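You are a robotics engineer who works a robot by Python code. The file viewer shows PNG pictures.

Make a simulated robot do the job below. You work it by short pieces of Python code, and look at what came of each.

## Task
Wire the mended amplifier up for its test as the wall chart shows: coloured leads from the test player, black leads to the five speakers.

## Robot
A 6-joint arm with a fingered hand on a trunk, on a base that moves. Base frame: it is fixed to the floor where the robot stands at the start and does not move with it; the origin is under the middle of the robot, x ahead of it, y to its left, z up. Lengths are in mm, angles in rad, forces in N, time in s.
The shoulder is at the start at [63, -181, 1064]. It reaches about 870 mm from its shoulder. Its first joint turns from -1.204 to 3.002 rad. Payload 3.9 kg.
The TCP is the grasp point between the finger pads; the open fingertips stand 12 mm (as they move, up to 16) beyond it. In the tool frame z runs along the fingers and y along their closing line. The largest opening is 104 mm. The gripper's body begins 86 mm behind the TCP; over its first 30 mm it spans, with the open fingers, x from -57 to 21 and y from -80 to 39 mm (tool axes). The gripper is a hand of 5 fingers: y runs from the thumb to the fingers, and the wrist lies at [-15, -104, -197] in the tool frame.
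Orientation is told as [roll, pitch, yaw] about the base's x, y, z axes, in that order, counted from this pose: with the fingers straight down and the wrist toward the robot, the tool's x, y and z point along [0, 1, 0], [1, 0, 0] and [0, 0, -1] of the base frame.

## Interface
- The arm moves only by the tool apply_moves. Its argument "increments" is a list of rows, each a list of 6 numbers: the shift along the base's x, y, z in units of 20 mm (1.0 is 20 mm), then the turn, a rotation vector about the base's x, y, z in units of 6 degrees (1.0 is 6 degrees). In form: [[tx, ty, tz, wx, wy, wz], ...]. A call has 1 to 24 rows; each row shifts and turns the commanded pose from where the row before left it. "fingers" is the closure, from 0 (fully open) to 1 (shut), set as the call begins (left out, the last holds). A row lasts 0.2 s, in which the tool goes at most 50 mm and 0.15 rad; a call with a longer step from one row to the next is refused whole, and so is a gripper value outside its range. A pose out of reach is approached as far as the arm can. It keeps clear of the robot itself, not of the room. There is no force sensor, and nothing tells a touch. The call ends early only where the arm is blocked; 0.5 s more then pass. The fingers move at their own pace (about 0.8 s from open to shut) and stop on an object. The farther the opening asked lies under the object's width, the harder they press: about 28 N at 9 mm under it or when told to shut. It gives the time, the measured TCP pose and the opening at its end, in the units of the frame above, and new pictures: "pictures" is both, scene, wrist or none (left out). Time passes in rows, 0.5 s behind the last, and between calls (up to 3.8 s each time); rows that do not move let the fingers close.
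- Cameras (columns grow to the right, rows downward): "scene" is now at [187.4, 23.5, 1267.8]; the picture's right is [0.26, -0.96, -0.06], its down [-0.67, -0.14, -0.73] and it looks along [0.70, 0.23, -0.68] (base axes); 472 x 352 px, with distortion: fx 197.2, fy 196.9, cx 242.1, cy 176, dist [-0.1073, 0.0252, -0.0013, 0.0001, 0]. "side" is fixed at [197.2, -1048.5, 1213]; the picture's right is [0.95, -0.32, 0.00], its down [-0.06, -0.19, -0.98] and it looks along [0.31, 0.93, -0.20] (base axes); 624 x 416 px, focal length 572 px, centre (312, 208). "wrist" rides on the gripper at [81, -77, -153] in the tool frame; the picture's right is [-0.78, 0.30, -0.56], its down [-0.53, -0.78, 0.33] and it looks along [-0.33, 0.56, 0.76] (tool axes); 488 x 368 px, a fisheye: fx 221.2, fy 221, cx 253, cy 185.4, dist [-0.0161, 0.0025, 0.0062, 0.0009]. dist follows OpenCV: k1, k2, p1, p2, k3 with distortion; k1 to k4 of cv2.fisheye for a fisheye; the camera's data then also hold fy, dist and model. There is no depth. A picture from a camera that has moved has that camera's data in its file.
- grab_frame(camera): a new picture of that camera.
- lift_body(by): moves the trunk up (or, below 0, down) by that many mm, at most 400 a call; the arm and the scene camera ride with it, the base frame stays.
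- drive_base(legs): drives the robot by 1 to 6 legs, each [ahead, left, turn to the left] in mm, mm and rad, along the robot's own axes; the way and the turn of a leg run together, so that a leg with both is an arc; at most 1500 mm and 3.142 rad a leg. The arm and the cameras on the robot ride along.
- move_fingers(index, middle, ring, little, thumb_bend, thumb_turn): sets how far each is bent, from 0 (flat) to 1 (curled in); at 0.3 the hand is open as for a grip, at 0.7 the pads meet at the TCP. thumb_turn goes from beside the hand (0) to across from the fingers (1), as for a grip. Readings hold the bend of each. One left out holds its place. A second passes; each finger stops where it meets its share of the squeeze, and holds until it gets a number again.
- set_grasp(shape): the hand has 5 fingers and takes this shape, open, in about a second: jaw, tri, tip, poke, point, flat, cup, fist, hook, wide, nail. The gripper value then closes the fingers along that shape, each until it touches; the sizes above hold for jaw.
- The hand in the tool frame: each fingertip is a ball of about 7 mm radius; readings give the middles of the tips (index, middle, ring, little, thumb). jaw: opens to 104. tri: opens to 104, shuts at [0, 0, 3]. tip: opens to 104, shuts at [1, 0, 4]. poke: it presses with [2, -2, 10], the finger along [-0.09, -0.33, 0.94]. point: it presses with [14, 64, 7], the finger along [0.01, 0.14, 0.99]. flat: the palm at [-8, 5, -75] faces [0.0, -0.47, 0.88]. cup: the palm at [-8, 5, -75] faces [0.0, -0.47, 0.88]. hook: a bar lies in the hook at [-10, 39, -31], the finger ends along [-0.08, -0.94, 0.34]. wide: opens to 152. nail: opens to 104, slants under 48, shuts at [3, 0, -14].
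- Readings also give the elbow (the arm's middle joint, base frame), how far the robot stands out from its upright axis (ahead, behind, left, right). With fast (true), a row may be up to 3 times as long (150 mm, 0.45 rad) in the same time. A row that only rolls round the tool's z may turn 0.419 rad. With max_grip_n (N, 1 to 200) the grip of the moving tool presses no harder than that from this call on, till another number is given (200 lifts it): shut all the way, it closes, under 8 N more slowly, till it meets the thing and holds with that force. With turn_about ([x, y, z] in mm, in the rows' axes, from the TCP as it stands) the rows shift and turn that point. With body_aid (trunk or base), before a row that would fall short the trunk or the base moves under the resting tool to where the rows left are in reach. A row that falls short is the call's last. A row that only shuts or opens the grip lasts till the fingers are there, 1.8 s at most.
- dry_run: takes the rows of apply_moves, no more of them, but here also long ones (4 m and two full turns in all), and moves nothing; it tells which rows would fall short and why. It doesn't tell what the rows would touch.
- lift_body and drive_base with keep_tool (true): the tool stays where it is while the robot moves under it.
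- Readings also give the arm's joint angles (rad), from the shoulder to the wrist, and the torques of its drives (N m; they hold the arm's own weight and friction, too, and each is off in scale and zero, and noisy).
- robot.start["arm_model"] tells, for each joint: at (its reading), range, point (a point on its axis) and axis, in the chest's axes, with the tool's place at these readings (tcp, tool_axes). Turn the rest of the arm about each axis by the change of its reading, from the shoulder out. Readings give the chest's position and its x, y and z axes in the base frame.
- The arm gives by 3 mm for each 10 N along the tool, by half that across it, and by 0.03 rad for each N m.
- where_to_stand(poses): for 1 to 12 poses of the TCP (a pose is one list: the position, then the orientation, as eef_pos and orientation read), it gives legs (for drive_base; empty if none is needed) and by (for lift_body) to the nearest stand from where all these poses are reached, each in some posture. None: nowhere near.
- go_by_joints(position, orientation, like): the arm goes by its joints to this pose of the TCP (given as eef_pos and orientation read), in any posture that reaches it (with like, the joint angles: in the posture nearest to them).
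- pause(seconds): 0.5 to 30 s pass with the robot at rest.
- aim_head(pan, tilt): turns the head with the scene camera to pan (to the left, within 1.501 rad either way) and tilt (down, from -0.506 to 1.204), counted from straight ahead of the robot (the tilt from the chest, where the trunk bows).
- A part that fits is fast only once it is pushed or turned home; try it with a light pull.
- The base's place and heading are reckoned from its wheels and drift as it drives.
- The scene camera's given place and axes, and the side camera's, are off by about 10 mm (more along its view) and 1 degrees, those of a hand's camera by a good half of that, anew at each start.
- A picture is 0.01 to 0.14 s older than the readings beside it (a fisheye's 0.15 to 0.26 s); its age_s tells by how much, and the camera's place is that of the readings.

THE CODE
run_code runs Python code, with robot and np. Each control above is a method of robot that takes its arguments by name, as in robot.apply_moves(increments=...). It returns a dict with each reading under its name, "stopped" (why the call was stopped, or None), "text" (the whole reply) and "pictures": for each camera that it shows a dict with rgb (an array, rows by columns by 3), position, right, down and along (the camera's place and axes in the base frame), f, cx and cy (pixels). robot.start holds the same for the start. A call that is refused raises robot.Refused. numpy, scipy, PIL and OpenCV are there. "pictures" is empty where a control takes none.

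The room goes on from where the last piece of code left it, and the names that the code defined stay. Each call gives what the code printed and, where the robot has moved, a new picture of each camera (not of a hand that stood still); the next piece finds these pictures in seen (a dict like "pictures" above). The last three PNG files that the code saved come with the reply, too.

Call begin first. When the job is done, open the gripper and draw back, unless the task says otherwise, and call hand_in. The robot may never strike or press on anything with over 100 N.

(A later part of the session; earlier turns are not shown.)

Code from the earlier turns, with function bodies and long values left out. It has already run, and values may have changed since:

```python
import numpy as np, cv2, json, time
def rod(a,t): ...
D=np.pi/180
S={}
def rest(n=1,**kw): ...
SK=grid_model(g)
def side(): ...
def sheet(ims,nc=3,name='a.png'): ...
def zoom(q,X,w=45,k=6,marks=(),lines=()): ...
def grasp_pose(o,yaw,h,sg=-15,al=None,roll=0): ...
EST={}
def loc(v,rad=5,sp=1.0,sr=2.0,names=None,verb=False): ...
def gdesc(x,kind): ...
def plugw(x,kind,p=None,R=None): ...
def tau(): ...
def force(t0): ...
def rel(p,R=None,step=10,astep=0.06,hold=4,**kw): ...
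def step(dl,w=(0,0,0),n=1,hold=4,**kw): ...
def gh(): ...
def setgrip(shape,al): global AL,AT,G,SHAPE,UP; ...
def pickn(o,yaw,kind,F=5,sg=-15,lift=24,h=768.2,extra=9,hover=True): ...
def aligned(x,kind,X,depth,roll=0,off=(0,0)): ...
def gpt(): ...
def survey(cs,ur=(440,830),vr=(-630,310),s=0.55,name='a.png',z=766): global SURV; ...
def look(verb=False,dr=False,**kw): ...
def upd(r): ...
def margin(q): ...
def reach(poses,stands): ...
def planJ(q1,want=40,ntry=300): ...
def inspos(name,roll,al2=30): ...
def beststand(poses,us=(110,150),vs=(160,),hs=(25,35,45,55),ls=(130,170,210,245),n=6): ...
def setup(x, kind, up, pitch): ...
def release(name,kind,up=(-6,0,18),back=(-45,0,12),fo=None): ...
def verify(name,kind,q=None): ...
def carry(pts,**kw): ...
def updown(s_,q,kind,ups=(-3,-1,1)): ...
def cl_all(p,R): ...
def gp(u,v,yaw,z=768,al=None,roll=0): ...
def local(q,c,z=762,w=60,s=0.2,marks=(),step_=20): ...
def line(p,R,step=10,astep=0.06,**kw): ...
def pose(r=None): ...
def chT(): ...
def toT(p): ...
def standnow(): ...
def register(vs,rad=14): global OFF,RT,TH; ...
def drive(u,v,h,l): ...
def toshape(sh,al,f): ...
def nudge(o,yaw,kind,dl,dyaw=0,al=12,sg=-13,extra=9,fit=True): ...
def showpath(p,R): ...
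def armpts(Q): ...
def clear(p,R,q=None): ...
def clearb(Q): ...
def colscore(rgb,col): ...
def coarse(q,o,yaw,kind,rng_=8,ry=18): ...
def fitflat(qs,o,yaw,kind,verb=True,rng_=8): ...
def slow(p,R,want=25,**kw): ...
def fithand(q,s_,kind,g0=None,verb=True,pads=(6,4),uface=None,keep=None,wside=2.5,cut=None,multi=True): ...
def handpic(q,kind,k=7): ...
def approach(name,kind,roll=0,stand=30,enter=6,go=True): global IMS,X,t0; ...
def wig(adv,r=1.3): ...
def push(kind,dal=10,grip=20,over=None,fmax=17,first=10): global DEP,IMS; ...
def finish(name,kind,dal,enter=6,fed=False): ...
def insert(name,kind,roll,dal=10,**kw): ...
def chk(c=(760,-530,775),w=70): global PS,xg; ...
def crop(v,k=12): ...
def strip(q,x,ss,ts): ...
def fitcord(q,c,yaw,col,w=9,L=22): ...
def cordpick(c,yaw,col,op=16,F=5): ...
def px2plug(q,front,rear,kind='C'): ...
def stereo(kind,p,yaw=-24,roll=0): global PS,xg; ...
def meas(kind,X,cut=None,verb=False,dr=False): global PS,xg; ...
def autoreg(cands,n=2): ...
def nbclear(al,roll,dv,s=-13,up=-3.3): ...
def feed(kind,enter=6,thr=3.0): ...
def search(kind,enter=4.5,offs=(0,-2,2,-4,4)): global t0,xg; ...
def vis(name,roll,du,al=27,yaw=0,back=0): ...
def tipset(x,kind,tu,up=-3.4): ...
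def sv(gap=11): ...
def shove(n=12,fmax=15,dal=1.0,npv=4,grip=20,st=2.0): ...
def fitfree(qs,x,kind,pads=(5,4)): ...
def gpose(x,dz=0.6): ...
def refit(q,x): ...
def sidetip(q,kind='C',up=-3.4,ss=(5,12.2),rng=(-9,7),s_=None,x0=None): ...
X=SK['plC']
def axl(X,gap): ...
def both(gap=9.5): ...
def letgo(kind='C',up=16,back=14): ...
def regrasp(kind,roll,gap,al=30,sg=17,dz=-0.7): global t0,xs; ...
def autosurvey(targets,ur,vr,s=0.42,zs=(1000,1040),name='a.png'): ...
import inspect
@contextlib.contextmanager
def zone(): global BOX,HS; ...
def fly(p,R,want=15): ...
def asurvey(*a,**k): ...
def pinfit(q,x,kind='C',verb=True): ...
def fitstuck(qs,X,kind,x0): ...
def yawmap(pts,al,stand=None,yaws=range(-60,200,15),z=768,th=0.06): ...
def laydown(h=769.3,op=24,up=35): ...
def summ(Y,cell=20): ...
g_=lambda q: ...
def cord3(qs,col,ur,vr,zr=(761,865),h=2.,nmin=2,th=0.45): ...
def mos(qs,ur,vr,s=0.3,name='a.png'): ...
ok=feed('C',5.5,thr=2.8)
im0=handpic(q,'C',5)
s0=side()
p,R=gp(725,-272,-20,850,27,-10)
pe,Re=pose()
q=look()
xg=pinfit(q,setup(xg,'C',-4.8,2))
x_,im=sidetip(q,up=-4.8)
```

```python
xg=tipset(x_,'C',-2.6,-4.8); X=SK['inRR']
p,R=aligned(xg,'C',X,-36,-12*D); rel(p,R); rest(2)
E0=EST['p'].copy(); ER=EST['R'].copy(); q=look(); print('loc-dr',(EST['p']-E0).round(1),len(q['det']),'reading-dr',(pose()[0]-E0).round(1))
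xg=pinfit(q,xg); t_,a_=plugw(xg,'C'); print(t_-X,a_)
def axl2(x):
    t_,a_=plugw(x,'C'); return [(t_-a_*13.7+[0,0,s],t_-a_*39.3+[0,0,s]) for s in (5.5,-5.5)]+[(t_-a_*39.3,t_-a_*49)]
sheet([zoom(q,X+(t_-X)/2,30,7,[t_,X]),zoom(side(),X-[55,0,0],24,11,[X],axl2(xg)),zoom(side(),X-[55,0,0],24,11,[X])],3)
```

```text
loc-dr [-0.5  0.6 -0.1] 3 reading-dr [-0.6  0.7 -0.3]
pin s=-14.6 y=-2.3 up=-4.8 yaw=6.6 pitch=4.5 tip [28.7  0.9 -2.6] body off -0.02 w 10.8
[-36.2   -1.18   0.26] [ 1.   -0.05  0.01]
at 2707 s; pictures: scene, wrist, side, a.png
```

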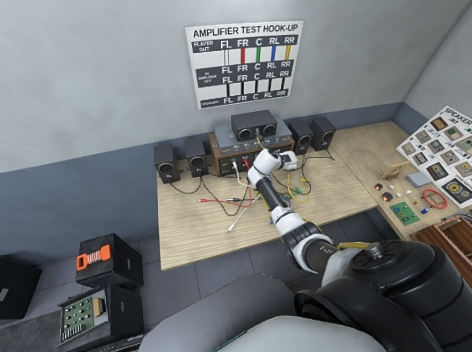

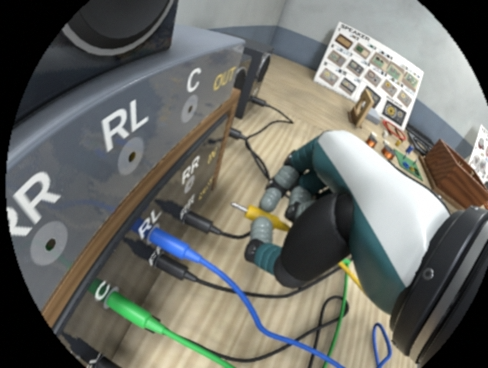

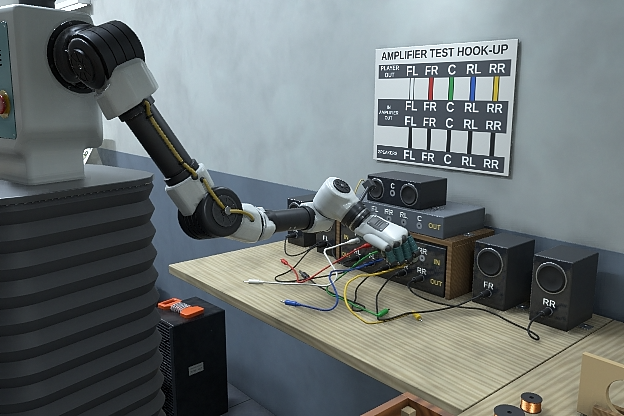

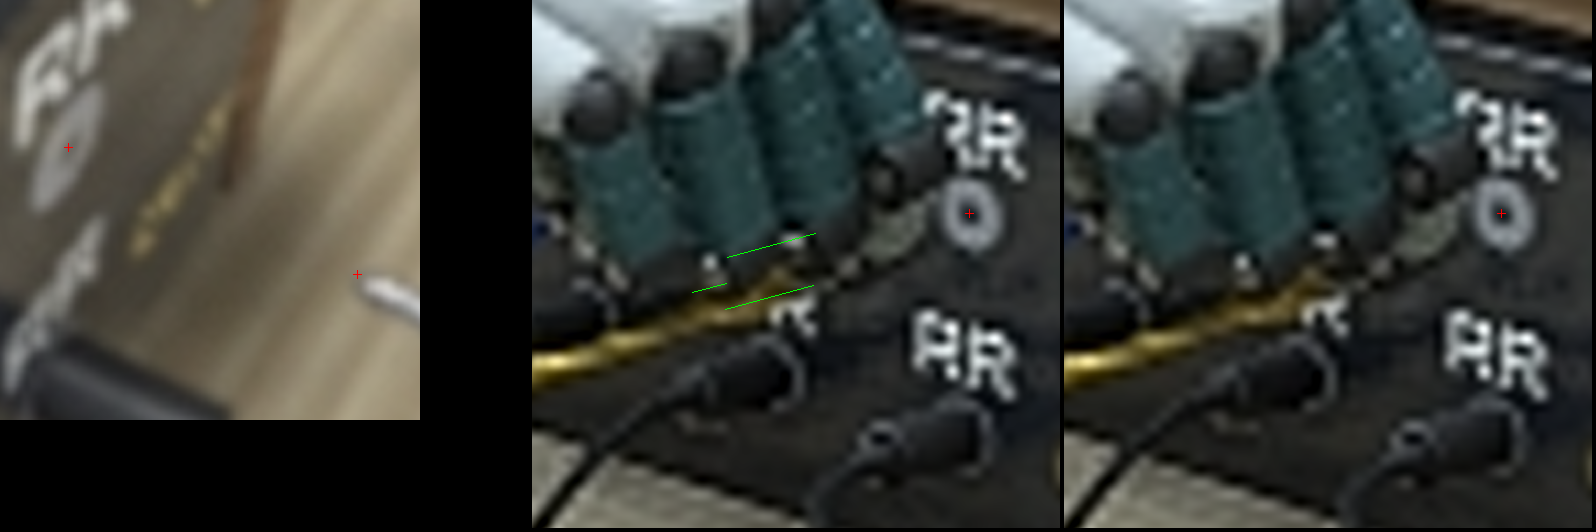

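```python
upof=lambda op:-np.sqrt(max(144-((op+16.2)/2)**2,4))
xg=tipset(xg,'C',-2.6,-6.8); print(gdesc(xg,'C'))
p,R=aligned(xg,'C',X,-32,-12*D); rel(p,R); e,a_,q=meas('C',X,verb=True); print(e,a_,len(q['det']))
s_=side(); sheet([zoom(q,X+e/2,30,7,[X+e,X]),zoom(s_,X-[55,0,0],24,11,[X],axl2(xg))],3)
```

```text
s=-14.3 y=-1.3 up=-6.7 yaw=4.6 pitch=8.6 tip [28.7  0.9 -2.6]
pin s=-13.8 y=-1.3 up=-6.7 yaw=5.1 pitch=8.6 tip [28.2  1.1 -2.7] body off -0.03 w 10.8
[-32.94   0.05   0.61] [ 1.   -0.01 -0.  ] 2
at 2709 s; pictures: scene, wrist, side, a.png
```

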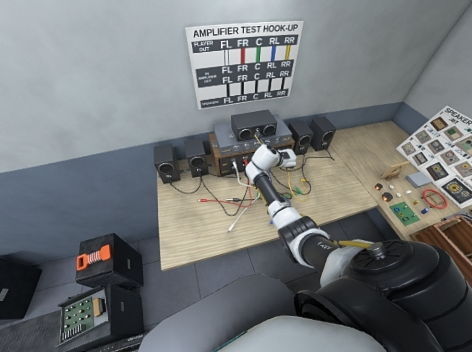

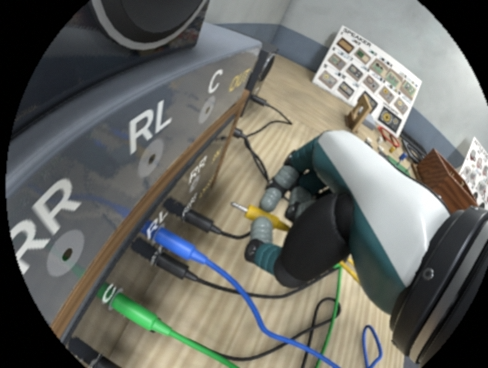

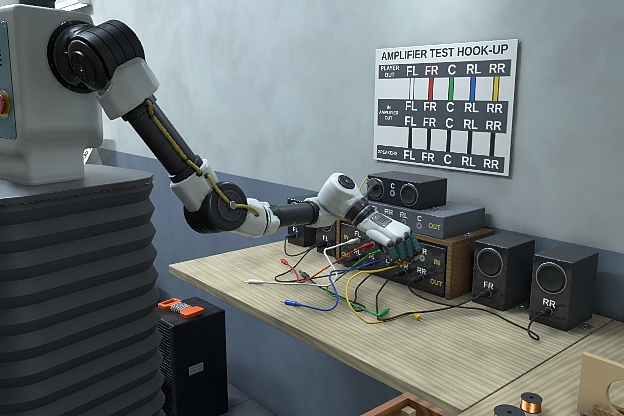

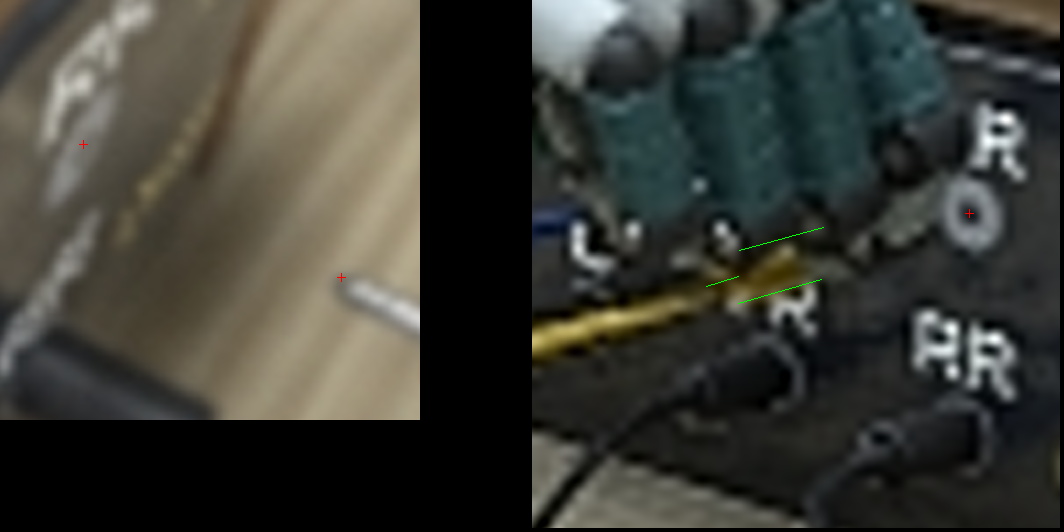

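```python
print(clear(*aligned(xg,'C',X,6,-12*D)),cl_all(*aligned(xg,'C',X,6,-12*D))[[0,15,16]])
IMS=[]
step([-11-e[0],-e[1],-e[2]+0.4],n=2); e,a_,q=meas('C',X,dr=True); print(e); IMS.append(zoom(q,X+e/2,21,7,[X+e,X]))
step([-4-e[0],-e[1],-e[2]+0.4],n=2); e,a_,q=meas('C',X,dr=True); print(e); IMS.append(zoom(q,X+e/2,21,7,[X+e,X]))
t0=tau(); ok=feed('C',5.5,thr=2.8); print(ok,S['opening']); both()
```

```text
(-14.6, 0) [-15.  11.  14.]
[-11.    0.    0.4]
  moved in hand? [-0.1 -1.5 -0. ]
[-4.21  1.46  0.09]
feed -0.5:[ 0.   0.2 -0. ] 1.1:[0.4 1.2 0.4] 2.7:[0.7 1.1 0.4] 4.3:[ 2.1  0.3 -0.1] 5.9:[2.2 0.6 0.4]
False 4.4
at 2717 s; pictures: scene, wrist, side, a.png, b.png
```

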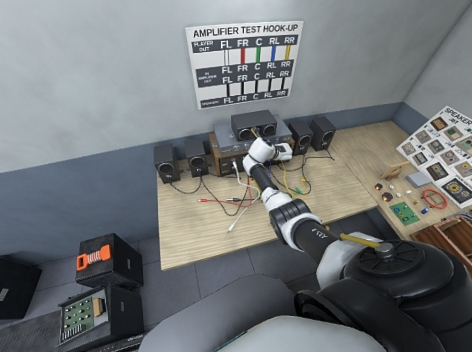

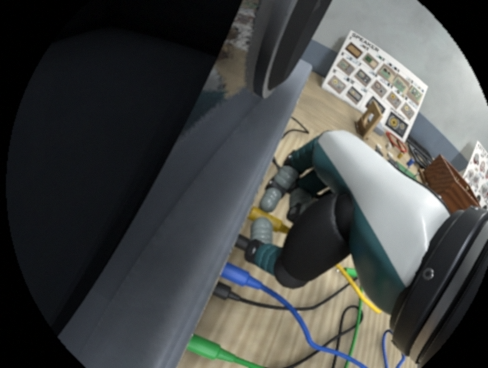

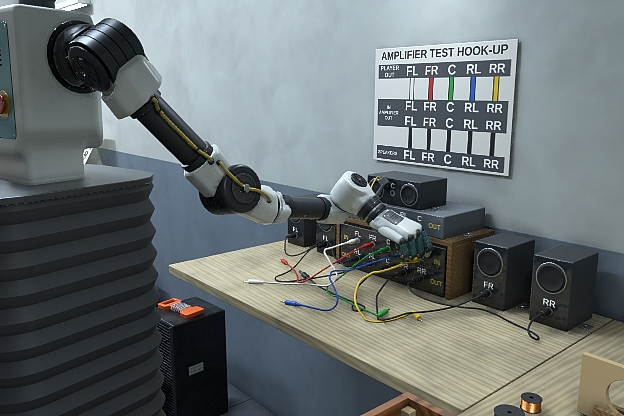

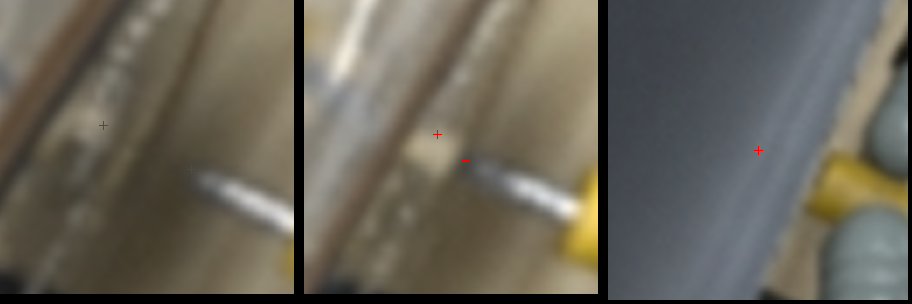

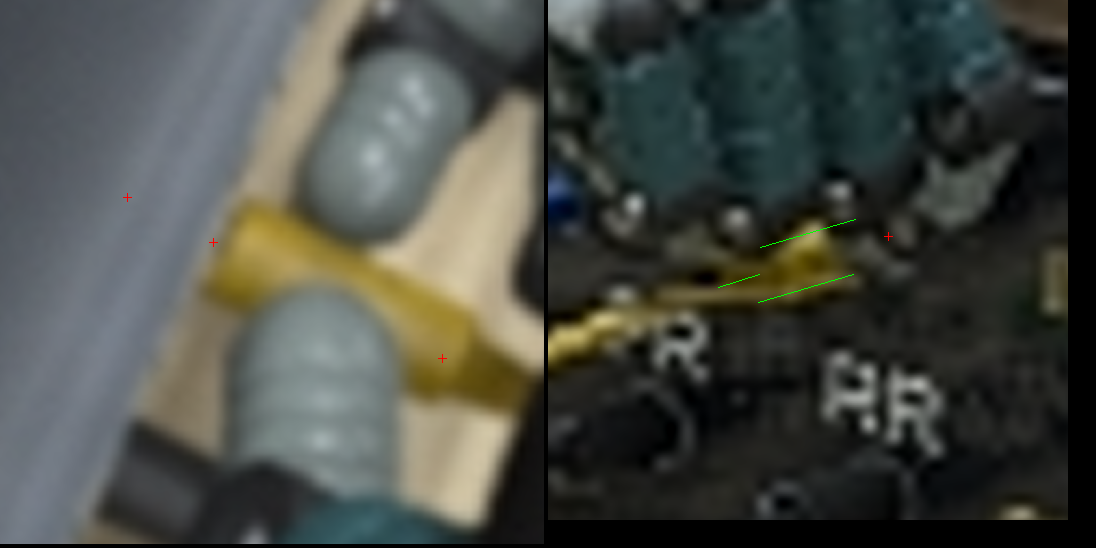

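```python
step([-1.5,0,0],hold=2)
M=rod(np.array([0,-1.,0]),5*D); p0,R0_=EST['p'].copy(),EST['R'].copy(); tip=X+[1,0,0]
p1,R1=tip+M@(p0-tip),M@R0_; print(cl_all(p0,R0_)[0],cl_all(p1,R1)[0]); assert cl_all(p1,R1)[0]>cl_all(p0,R0_)[0]
rel(p1+[0,-1.2,0],R1,step=2,astep=0.03); print(force(t0),S['opening']); t0=tau(); ims=[]
for k in range(3):
    step([1.3,0,0],hold=3); print(force(t0),S['opening']); ims.append(zoom(look(dr=True),X-[10,0,0],26,7,[X,X-[9,0,0]]))
sheet(ims,3); both()
```

```text
-15.0 -2.0
[ 0.39 -0.99 -0.31] 5.1
[1.04 1.22 0.73] 5.1
[0.85 1.22 0.54] 4.3
[2.02 0.04 0.23] 3.6
at 2722 s; pictures: scene, wrist, side, a.png, b.png
```

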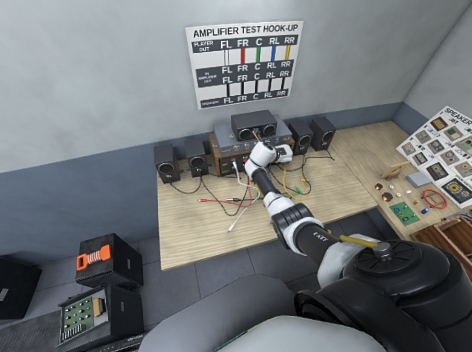

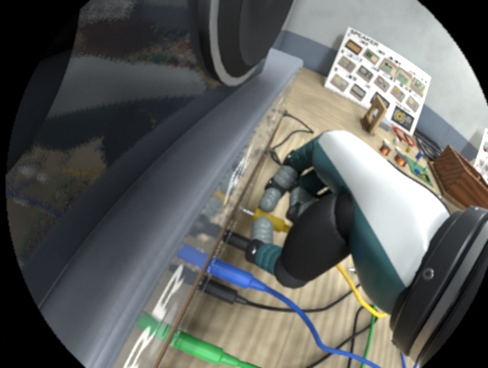

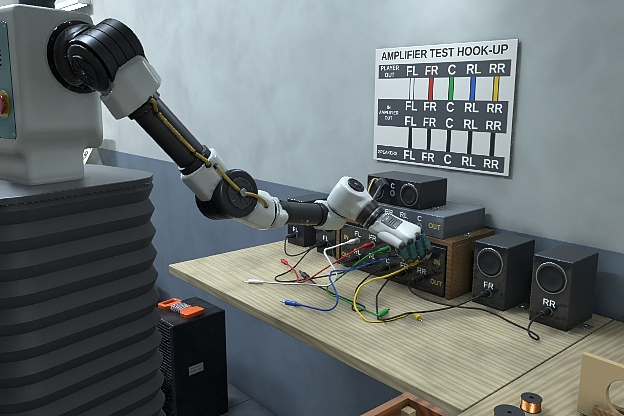

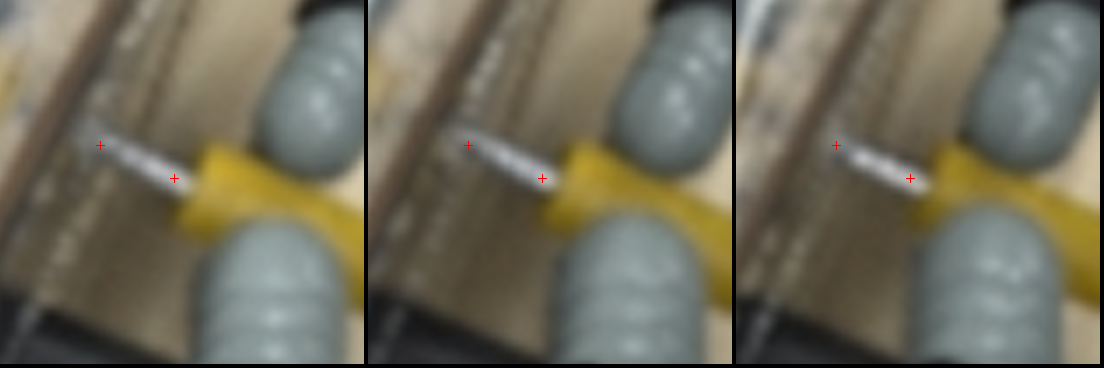

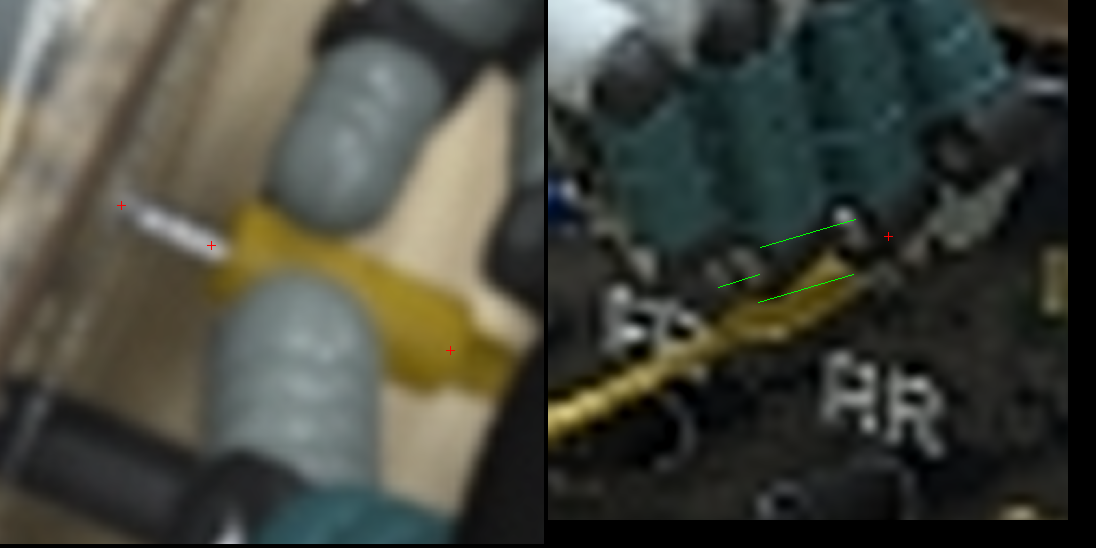

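```python
step([-6,0,0],n=3,hold=0); step([-34,0,-3],n=4); print(S['opening'])
line(*gp(700,-290,0,800,27,-4),step=8); print(S['opening'])
line(*gp(695,-297,0,778,27,0),step=6); q=look(); print(S['opening'],gh()); im=zoom(q,gpt(),50,5); s_=side()
sheet([im,zoom(s_,gpt(),30,8)],2)
```

```text
3.6
3.5
3.0 777.7
at 2729 s; pictures: scene, wrist, side, a.png
```

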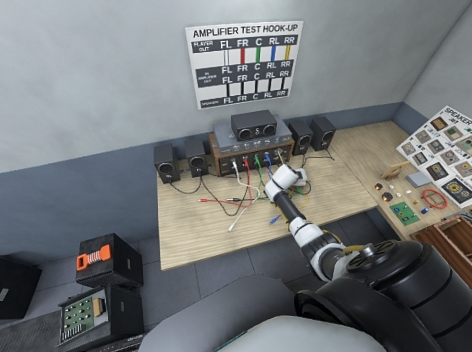

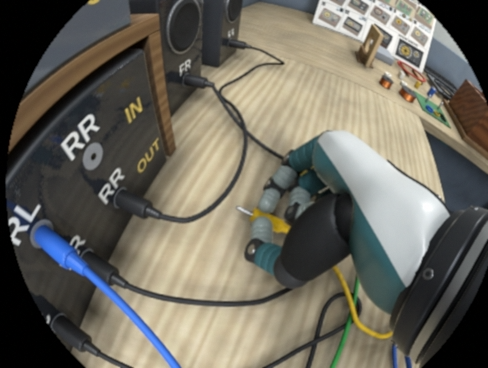

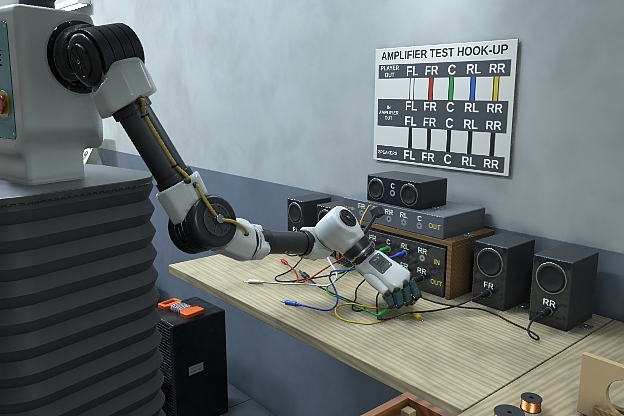

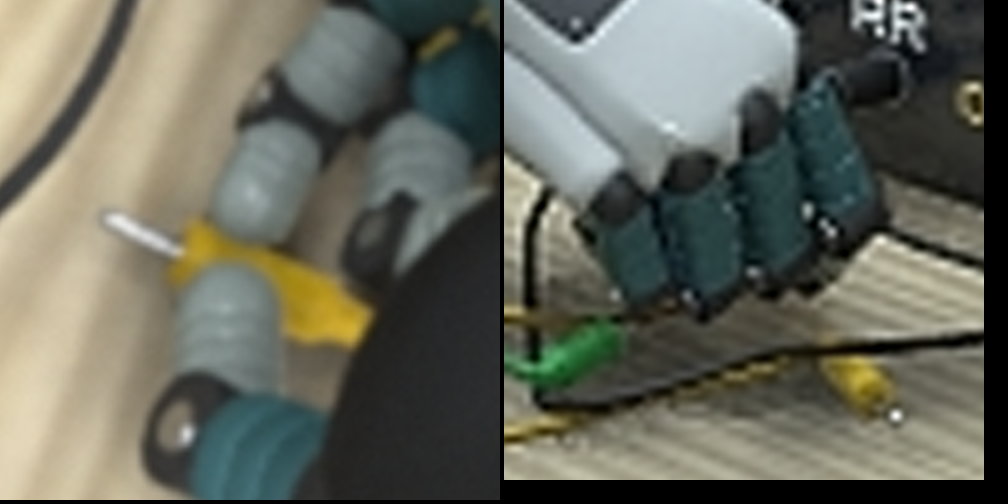

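```python
step([0,0,-6],n=2); rest(4,fingers=1-19/104,max_grip_n=200); upd(robot.move_fingers(middle=1,ring=1,little=1)); step([-4,0,22],n=3); q=look()
x,ps=fitflat([q],np.array([704,-298.]),-5*D,'C',rng_=12); sheet([zoom(q,gpt(),70,4),ps[0].pic(3)],2)
```

```text
flat [ 703.2 -300.1  764.9] [-25.  -0.] rms 0.63 coarse 0.79 [ 0.2 -0.1]
at 2735 s; pictures: scene, wrist, side, a.png
```

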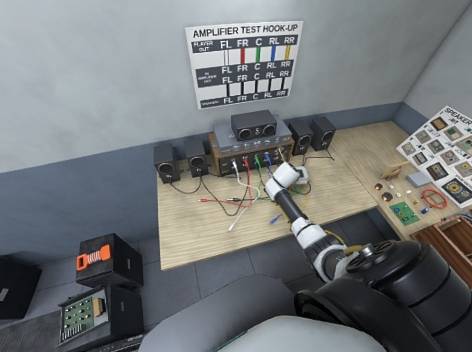

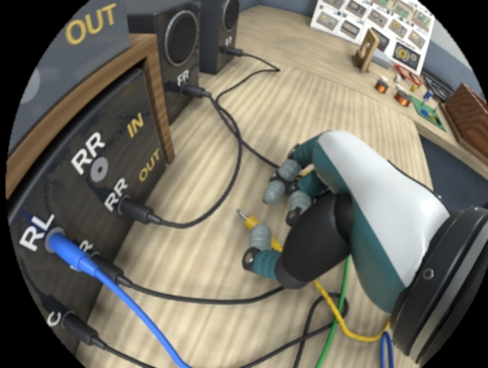

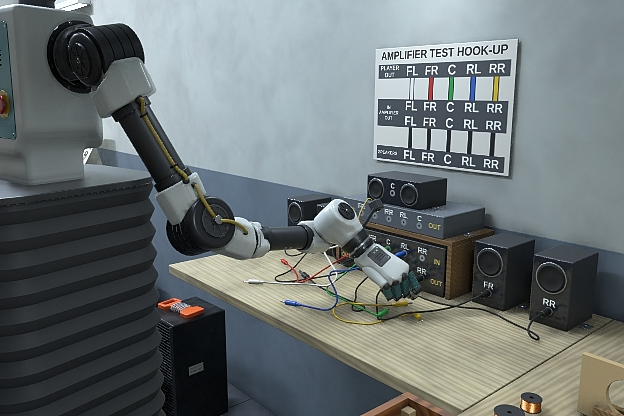

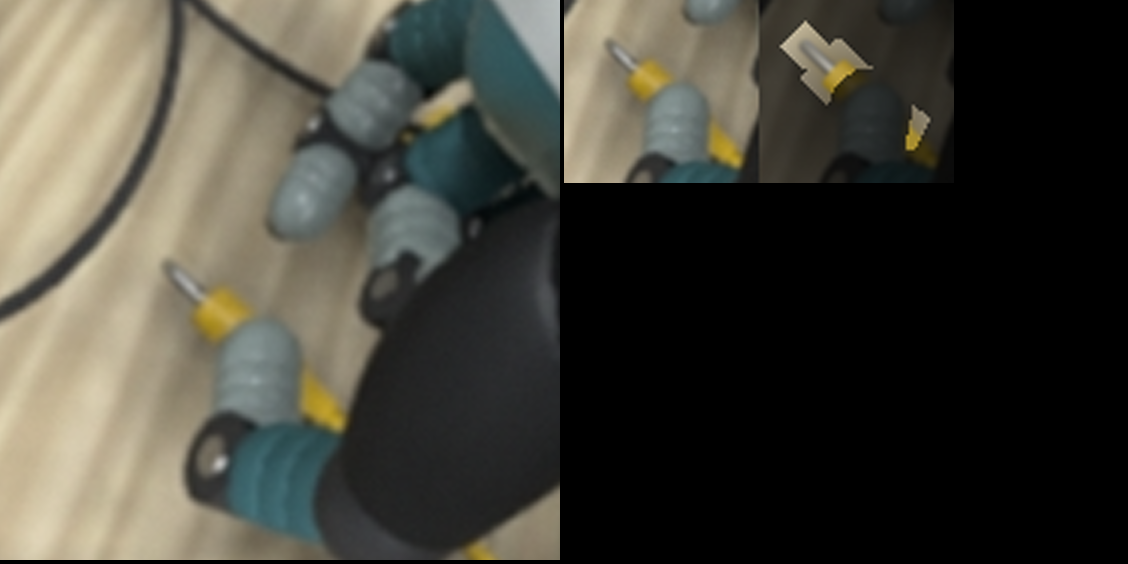

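```python
print(clear(*grasp_pose(x,x[3],767.5,-16)),cl_all(*grasp_pose(x,x[3],767.5,-16)))
xg=pickn(x[:2],x[3],'C',sg=-16,lift=20,h=767.4)
```

```text
(2.3, 16) [46. 75. 93. 56. 59. 33. 47. 47. 25.  6.  8.  6.  8.  9. 12. 18.  2.]
flat [ 703.6 -300.2  764.9] [-24.4   0. ] rms 0.71 coarse 0.76 [ 0.3 -0.2]
flat [ 703.1 -300.4  764.9] [-25.2   0. ] rms 1.05 coarse 0.86 [ 0.5 -0.2]
at [-0.24  0.53  1.97  0.07  0.11  0.04] 769.4 -3.0
HIGH
at 2741 s; pictures: scene, wrist, side, a.png
```

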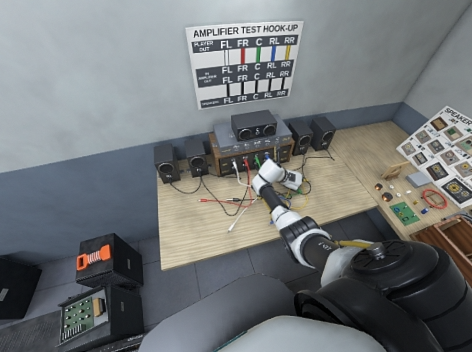

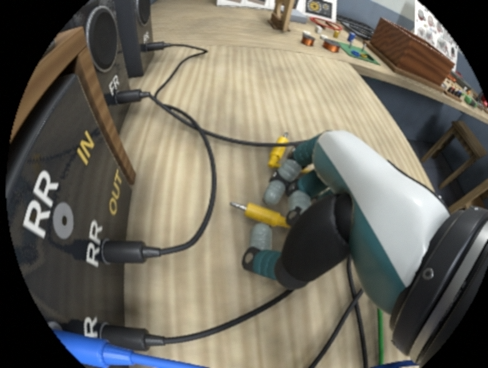

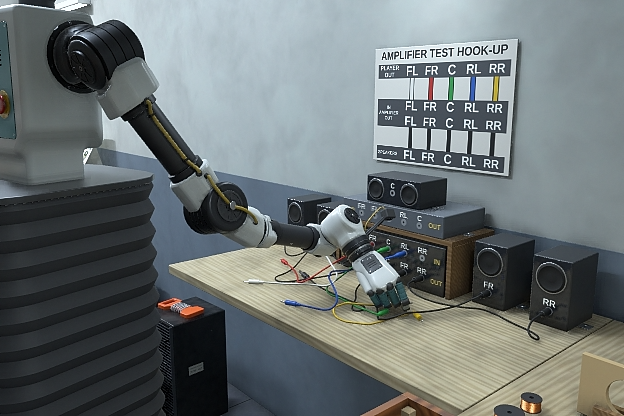

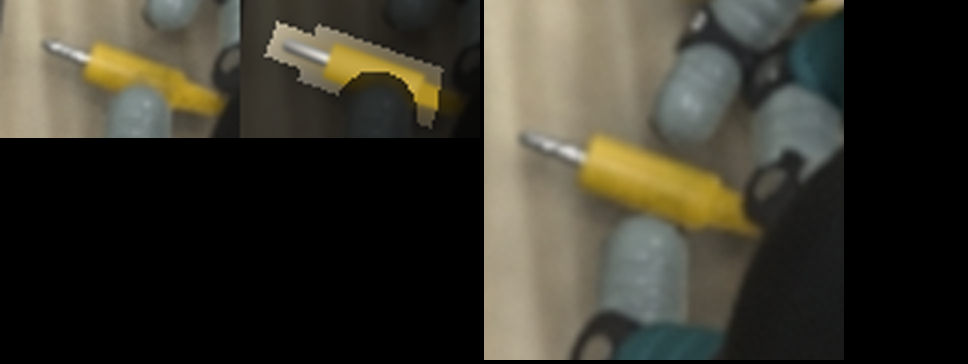

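```python
step([0,0,0.8],hold=1); rest(7,fingers=1.0,max_grip_n=5); print(S['opening']); step([0,0,7],n=2)
line(*gp(692,-322,-2,777,27,0),step=6); step([0,0,-6],n=2); rest(4,fingers=1-19/104,max_grip_n=200); upd(robot.move_fingers(middle=1,ring=1,little=1)); step([-2,0,22],n=3); q=look()
x,ps=fitflat([q],np.array([707,-323.]),-10*D,'C',rng_=12)
xg=pickn(x[:2],x[3],'C',sg=-16,lift=20,h=767.5)
```

```text
5.8
flat [ 699.1 -332.8  764.9] [-40.1   0. ] rms 0.62 coarse 0.73 [-0.9 -1.8]
flat [ 687.1 -342.7  764.9] [-37.1   0. ] rms 1.67 coarse 0.38 [-4.1 -1.8]
flat [ 684.6 -346.1  764.9] [-45.5   0. ] rms 1.09 coarse 0.60 [-1.4 -0.4]
at [ 0.47  0.26  2.64 -0.08  0.35  0.38] 770.2 -4.6
HIGH
at 2762 s; pictures: scene, wrist, side, a.png
```

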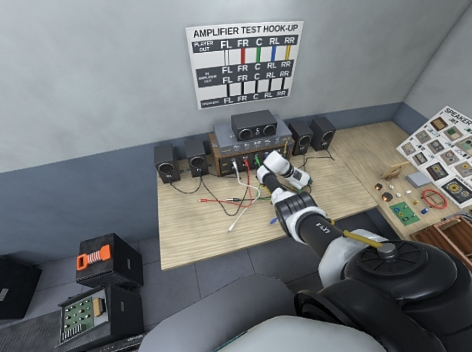

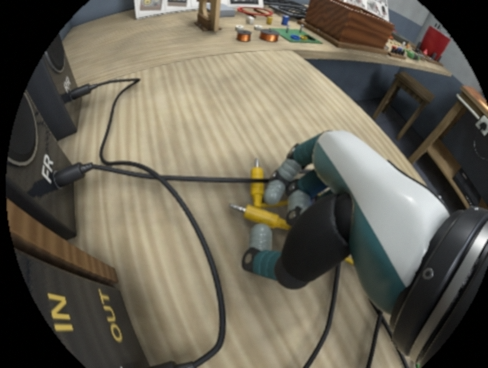

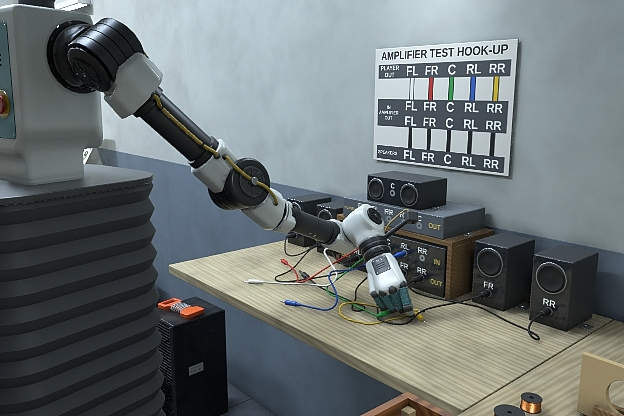

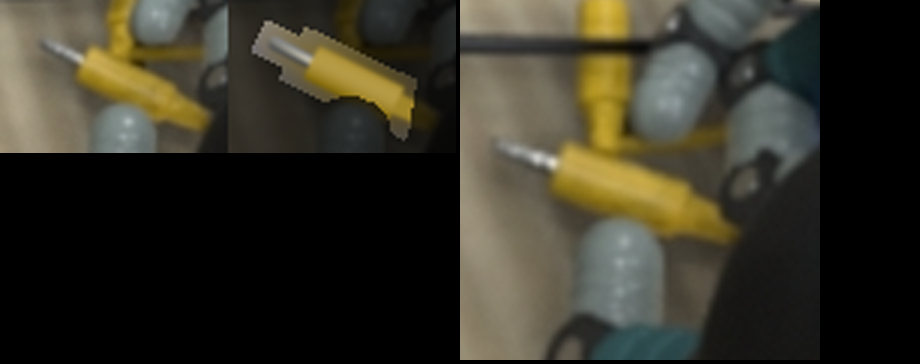

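```python
step([0,0,45],n=4); line(*gp(660,-350,0,865,15,-5))
ZONES=[[[595,-240,700],[800,-40,850]],[[540,-260,700],[620,-150,835]]]
with zone(): survey([([640,-300,1020],50,-5,10),([600,-200,1030],50,-5,10)],ur=(440,830),vr=(-450,-100),s=0.3)
```

```text
at 2773 s; pictures: scene, wrist, side, a.png
```

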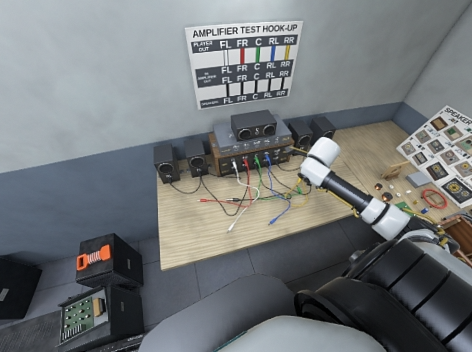

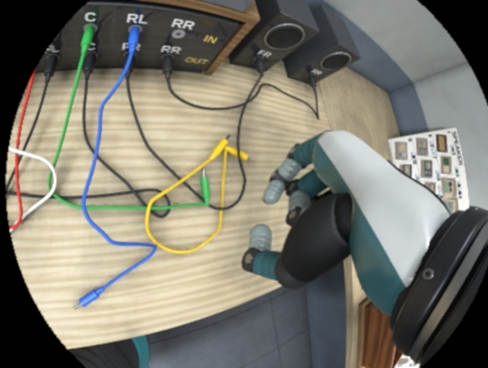

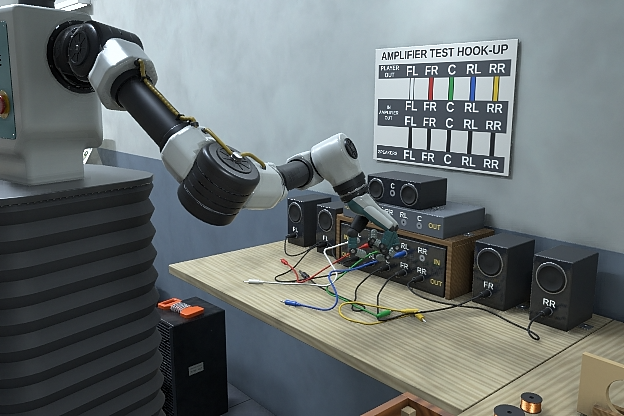

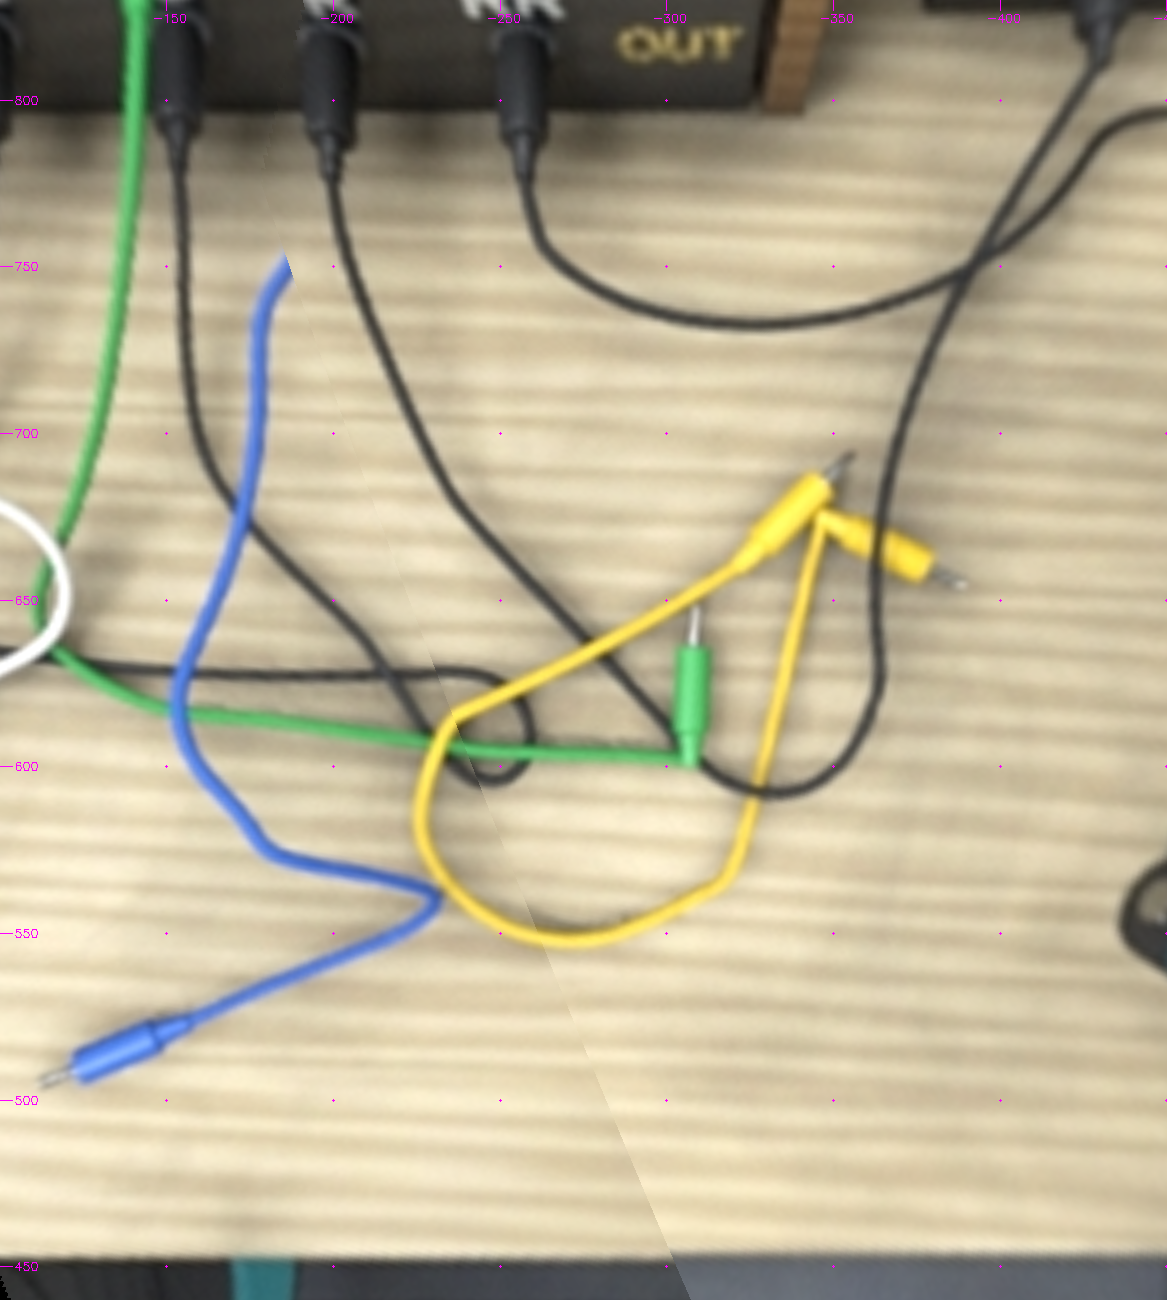

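```python
setgrip('nail',0); COL='yellow'
for a in ((576,-322,-18,810,0),(576,-322,-18,769,0),(500,-335,0,776,0),(478,-420,25,776,0),(472,-490,35,776,0),(472,-490,35,820,0,-15),(472,-540,40,776,0)):
    print(a,[t.round(2) for t in reach([gp(*a)],[standnow()])[:2]])
fly(*gp(576,-322,-18,812,0),want=10)
cordpick((576,-322),-18*D,'yellow',op=16)
```

```text
(576, -322, -18, 810, 0) [array([[0.2]]), array([[[ 0.16,  0.48,  1.38, -0.11, -1.81,  1.95]]])]
(576, -322, -18, 769, 0) [array([[0.32]]), array([[[ 0.18,  0.43,  1.24, -0.16, -1.69,  1.97]]])]
(500, -335, 0, 776, 0) [array([[0.43]]), array([[[-0.25,  0.59,  1.67, -0.04, -1.58,  1.9 ]]])]
(478, -420, 25, 776, 0) [array([[0.5]]), array([[[-0.66,  0.98,  1.65,  0.15, -1.01,  1.89]]])]
(472, -490, 35, 776, 0) [array([[0.36]]), array([[[-0.79,  1.12,  1.45,  0.19, -0.62,  1.87]]])]
(472, -490, 35, 820, 0, -15) [array([[-1.]]), array([[[-1.15,  1.4 ,  1.55, -0.25, -0.8 ,  2.66]]])]
(472, -540, 40, 776, 0) [array([[0.22]]), array([[[-0.71,  1.11,  1.25,  0.32, -0.42,  1.61]]])]
cord 26 [ 0.04 -1.09] 0.14
cord 18 [ 0.   -0.45] 0.12
769.7
  down 769.3 [-0.05  0.65 -0.12]
  down 768.0 [-0.07  1.49 -2.28]
shut 1.2
lifted 0.1
at 2789 s; pictures: scene, wrist, side, a.png
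```

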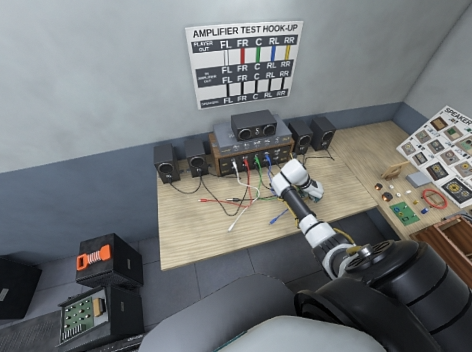

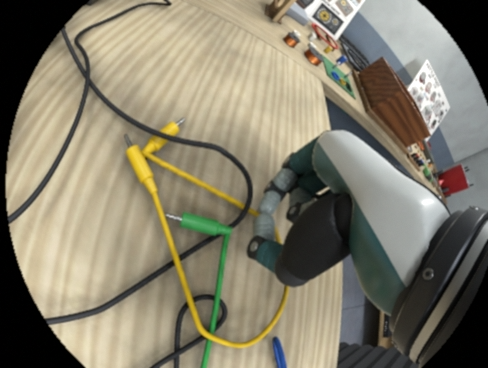

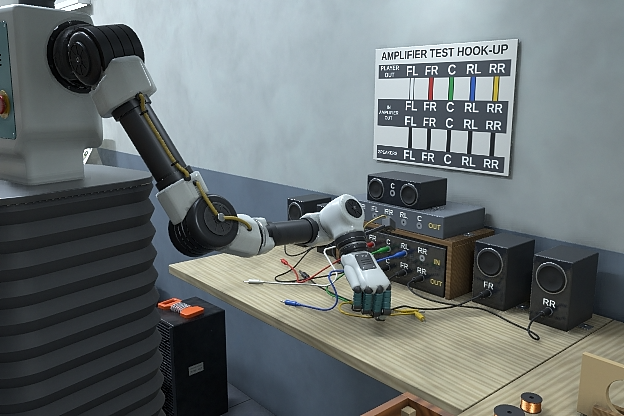

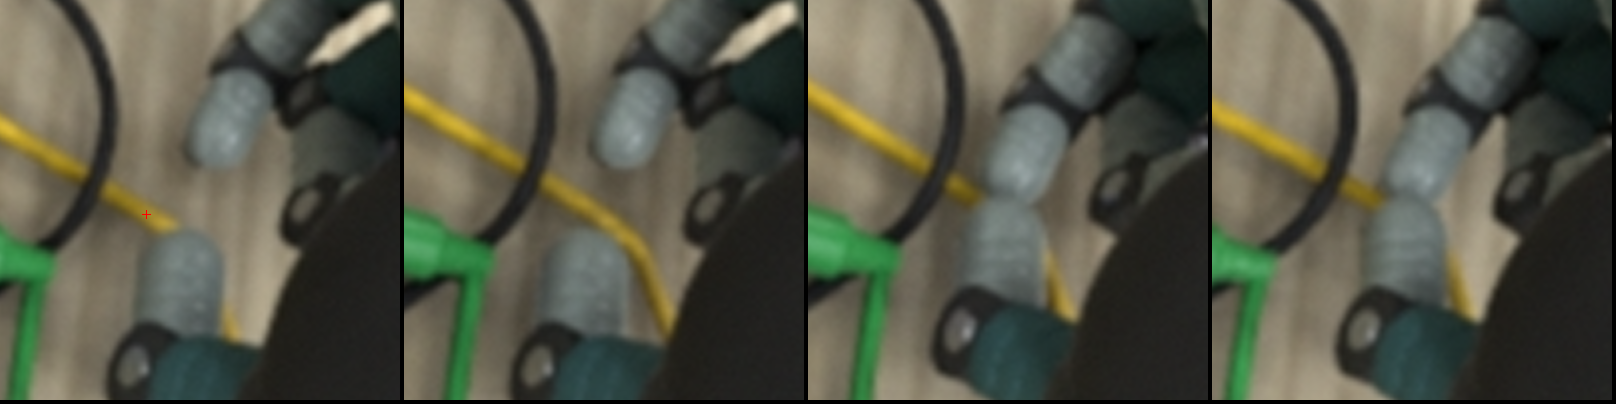

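```python
ims=[]
for a in ((530,-325,-10,774,0),(485,-335,0,774,0),(475,-390,15,776,0),(474,-450,25,776,0),(474,-500,30,776,0)):
    line(*gp(*a),step=8); ims.append(zoom(side(),np.array([580,-350,790.]),75,3))
sheet(ims,3)
```

```text
at 2801 s; pictures: scene, wrist, side, a.png
```

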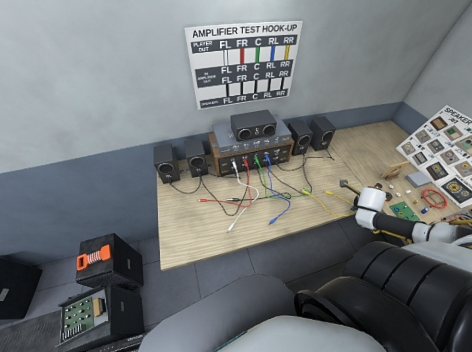

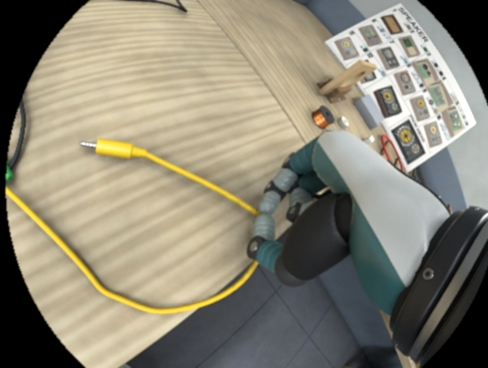

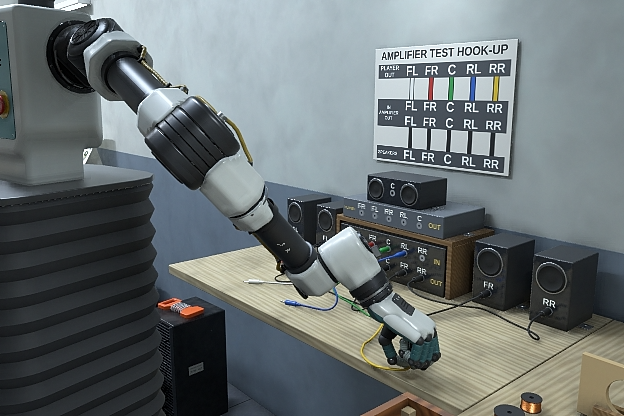

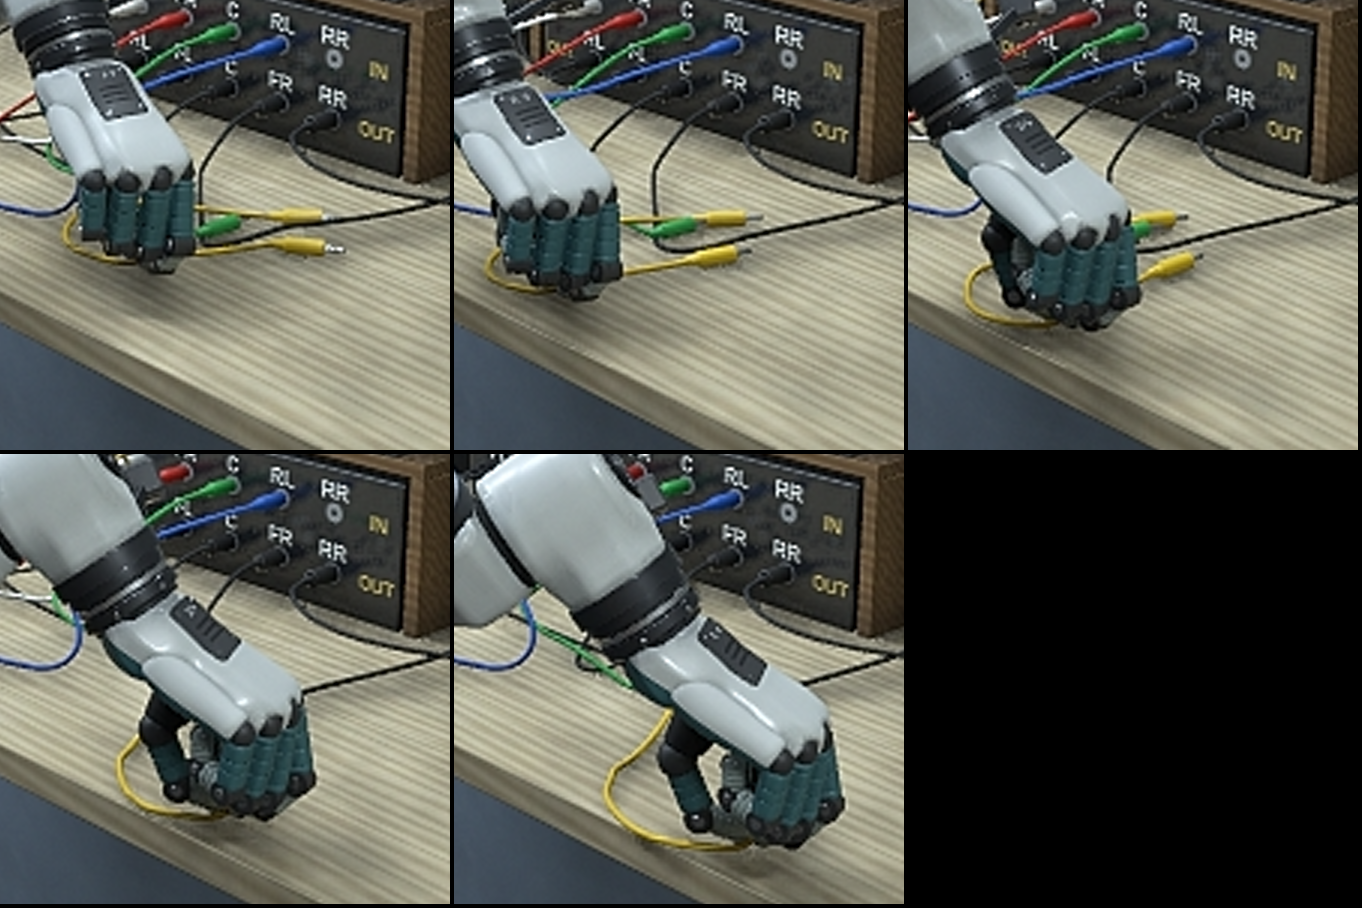

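```python
for a in ((480,-560,35,776,0),(480,-560,35,810,0),(495,-570,30,776,0),(495,-570,30,815,0),(520,-500,15,840,0)):
    print(a,[t.round(2) for t in reach([gp(*a)],[standnow()])[:2]])
line(*gp(482,-562,33,776,0),step=8)
```

```text
(480, -560, 35, 776, 0) [array([[0.3]]), array([[[-0.58,  1.07,  1.17,  0.43, -0.5 ,  1.46]]])]
(480, -560, 35, 810, 0) [array([[0.21]]), array([[[-0.89,  1.29,  1.28,  0.38, -0.41,  1.86]]])]
(495, -570, 30, 776, 0) [array([[0.39]]), array([[[-0.42,  1.02,  1.09,  0.47, -0.59,  1.37]]])]
(495, -570, 30, 815, 0) [array([[0.35]]), array([[[-0.7 ,  1.23,  1.25,  0.52, -0.55,  1.64]]])]
(520, -500, 15, 840, 0) [array([[0.44]]), array([[[-0.71,  1.32,  1.54,  0.53, -0.96,  2.02]]])]
at 2804 s; pictures: scene, wrist, side
```

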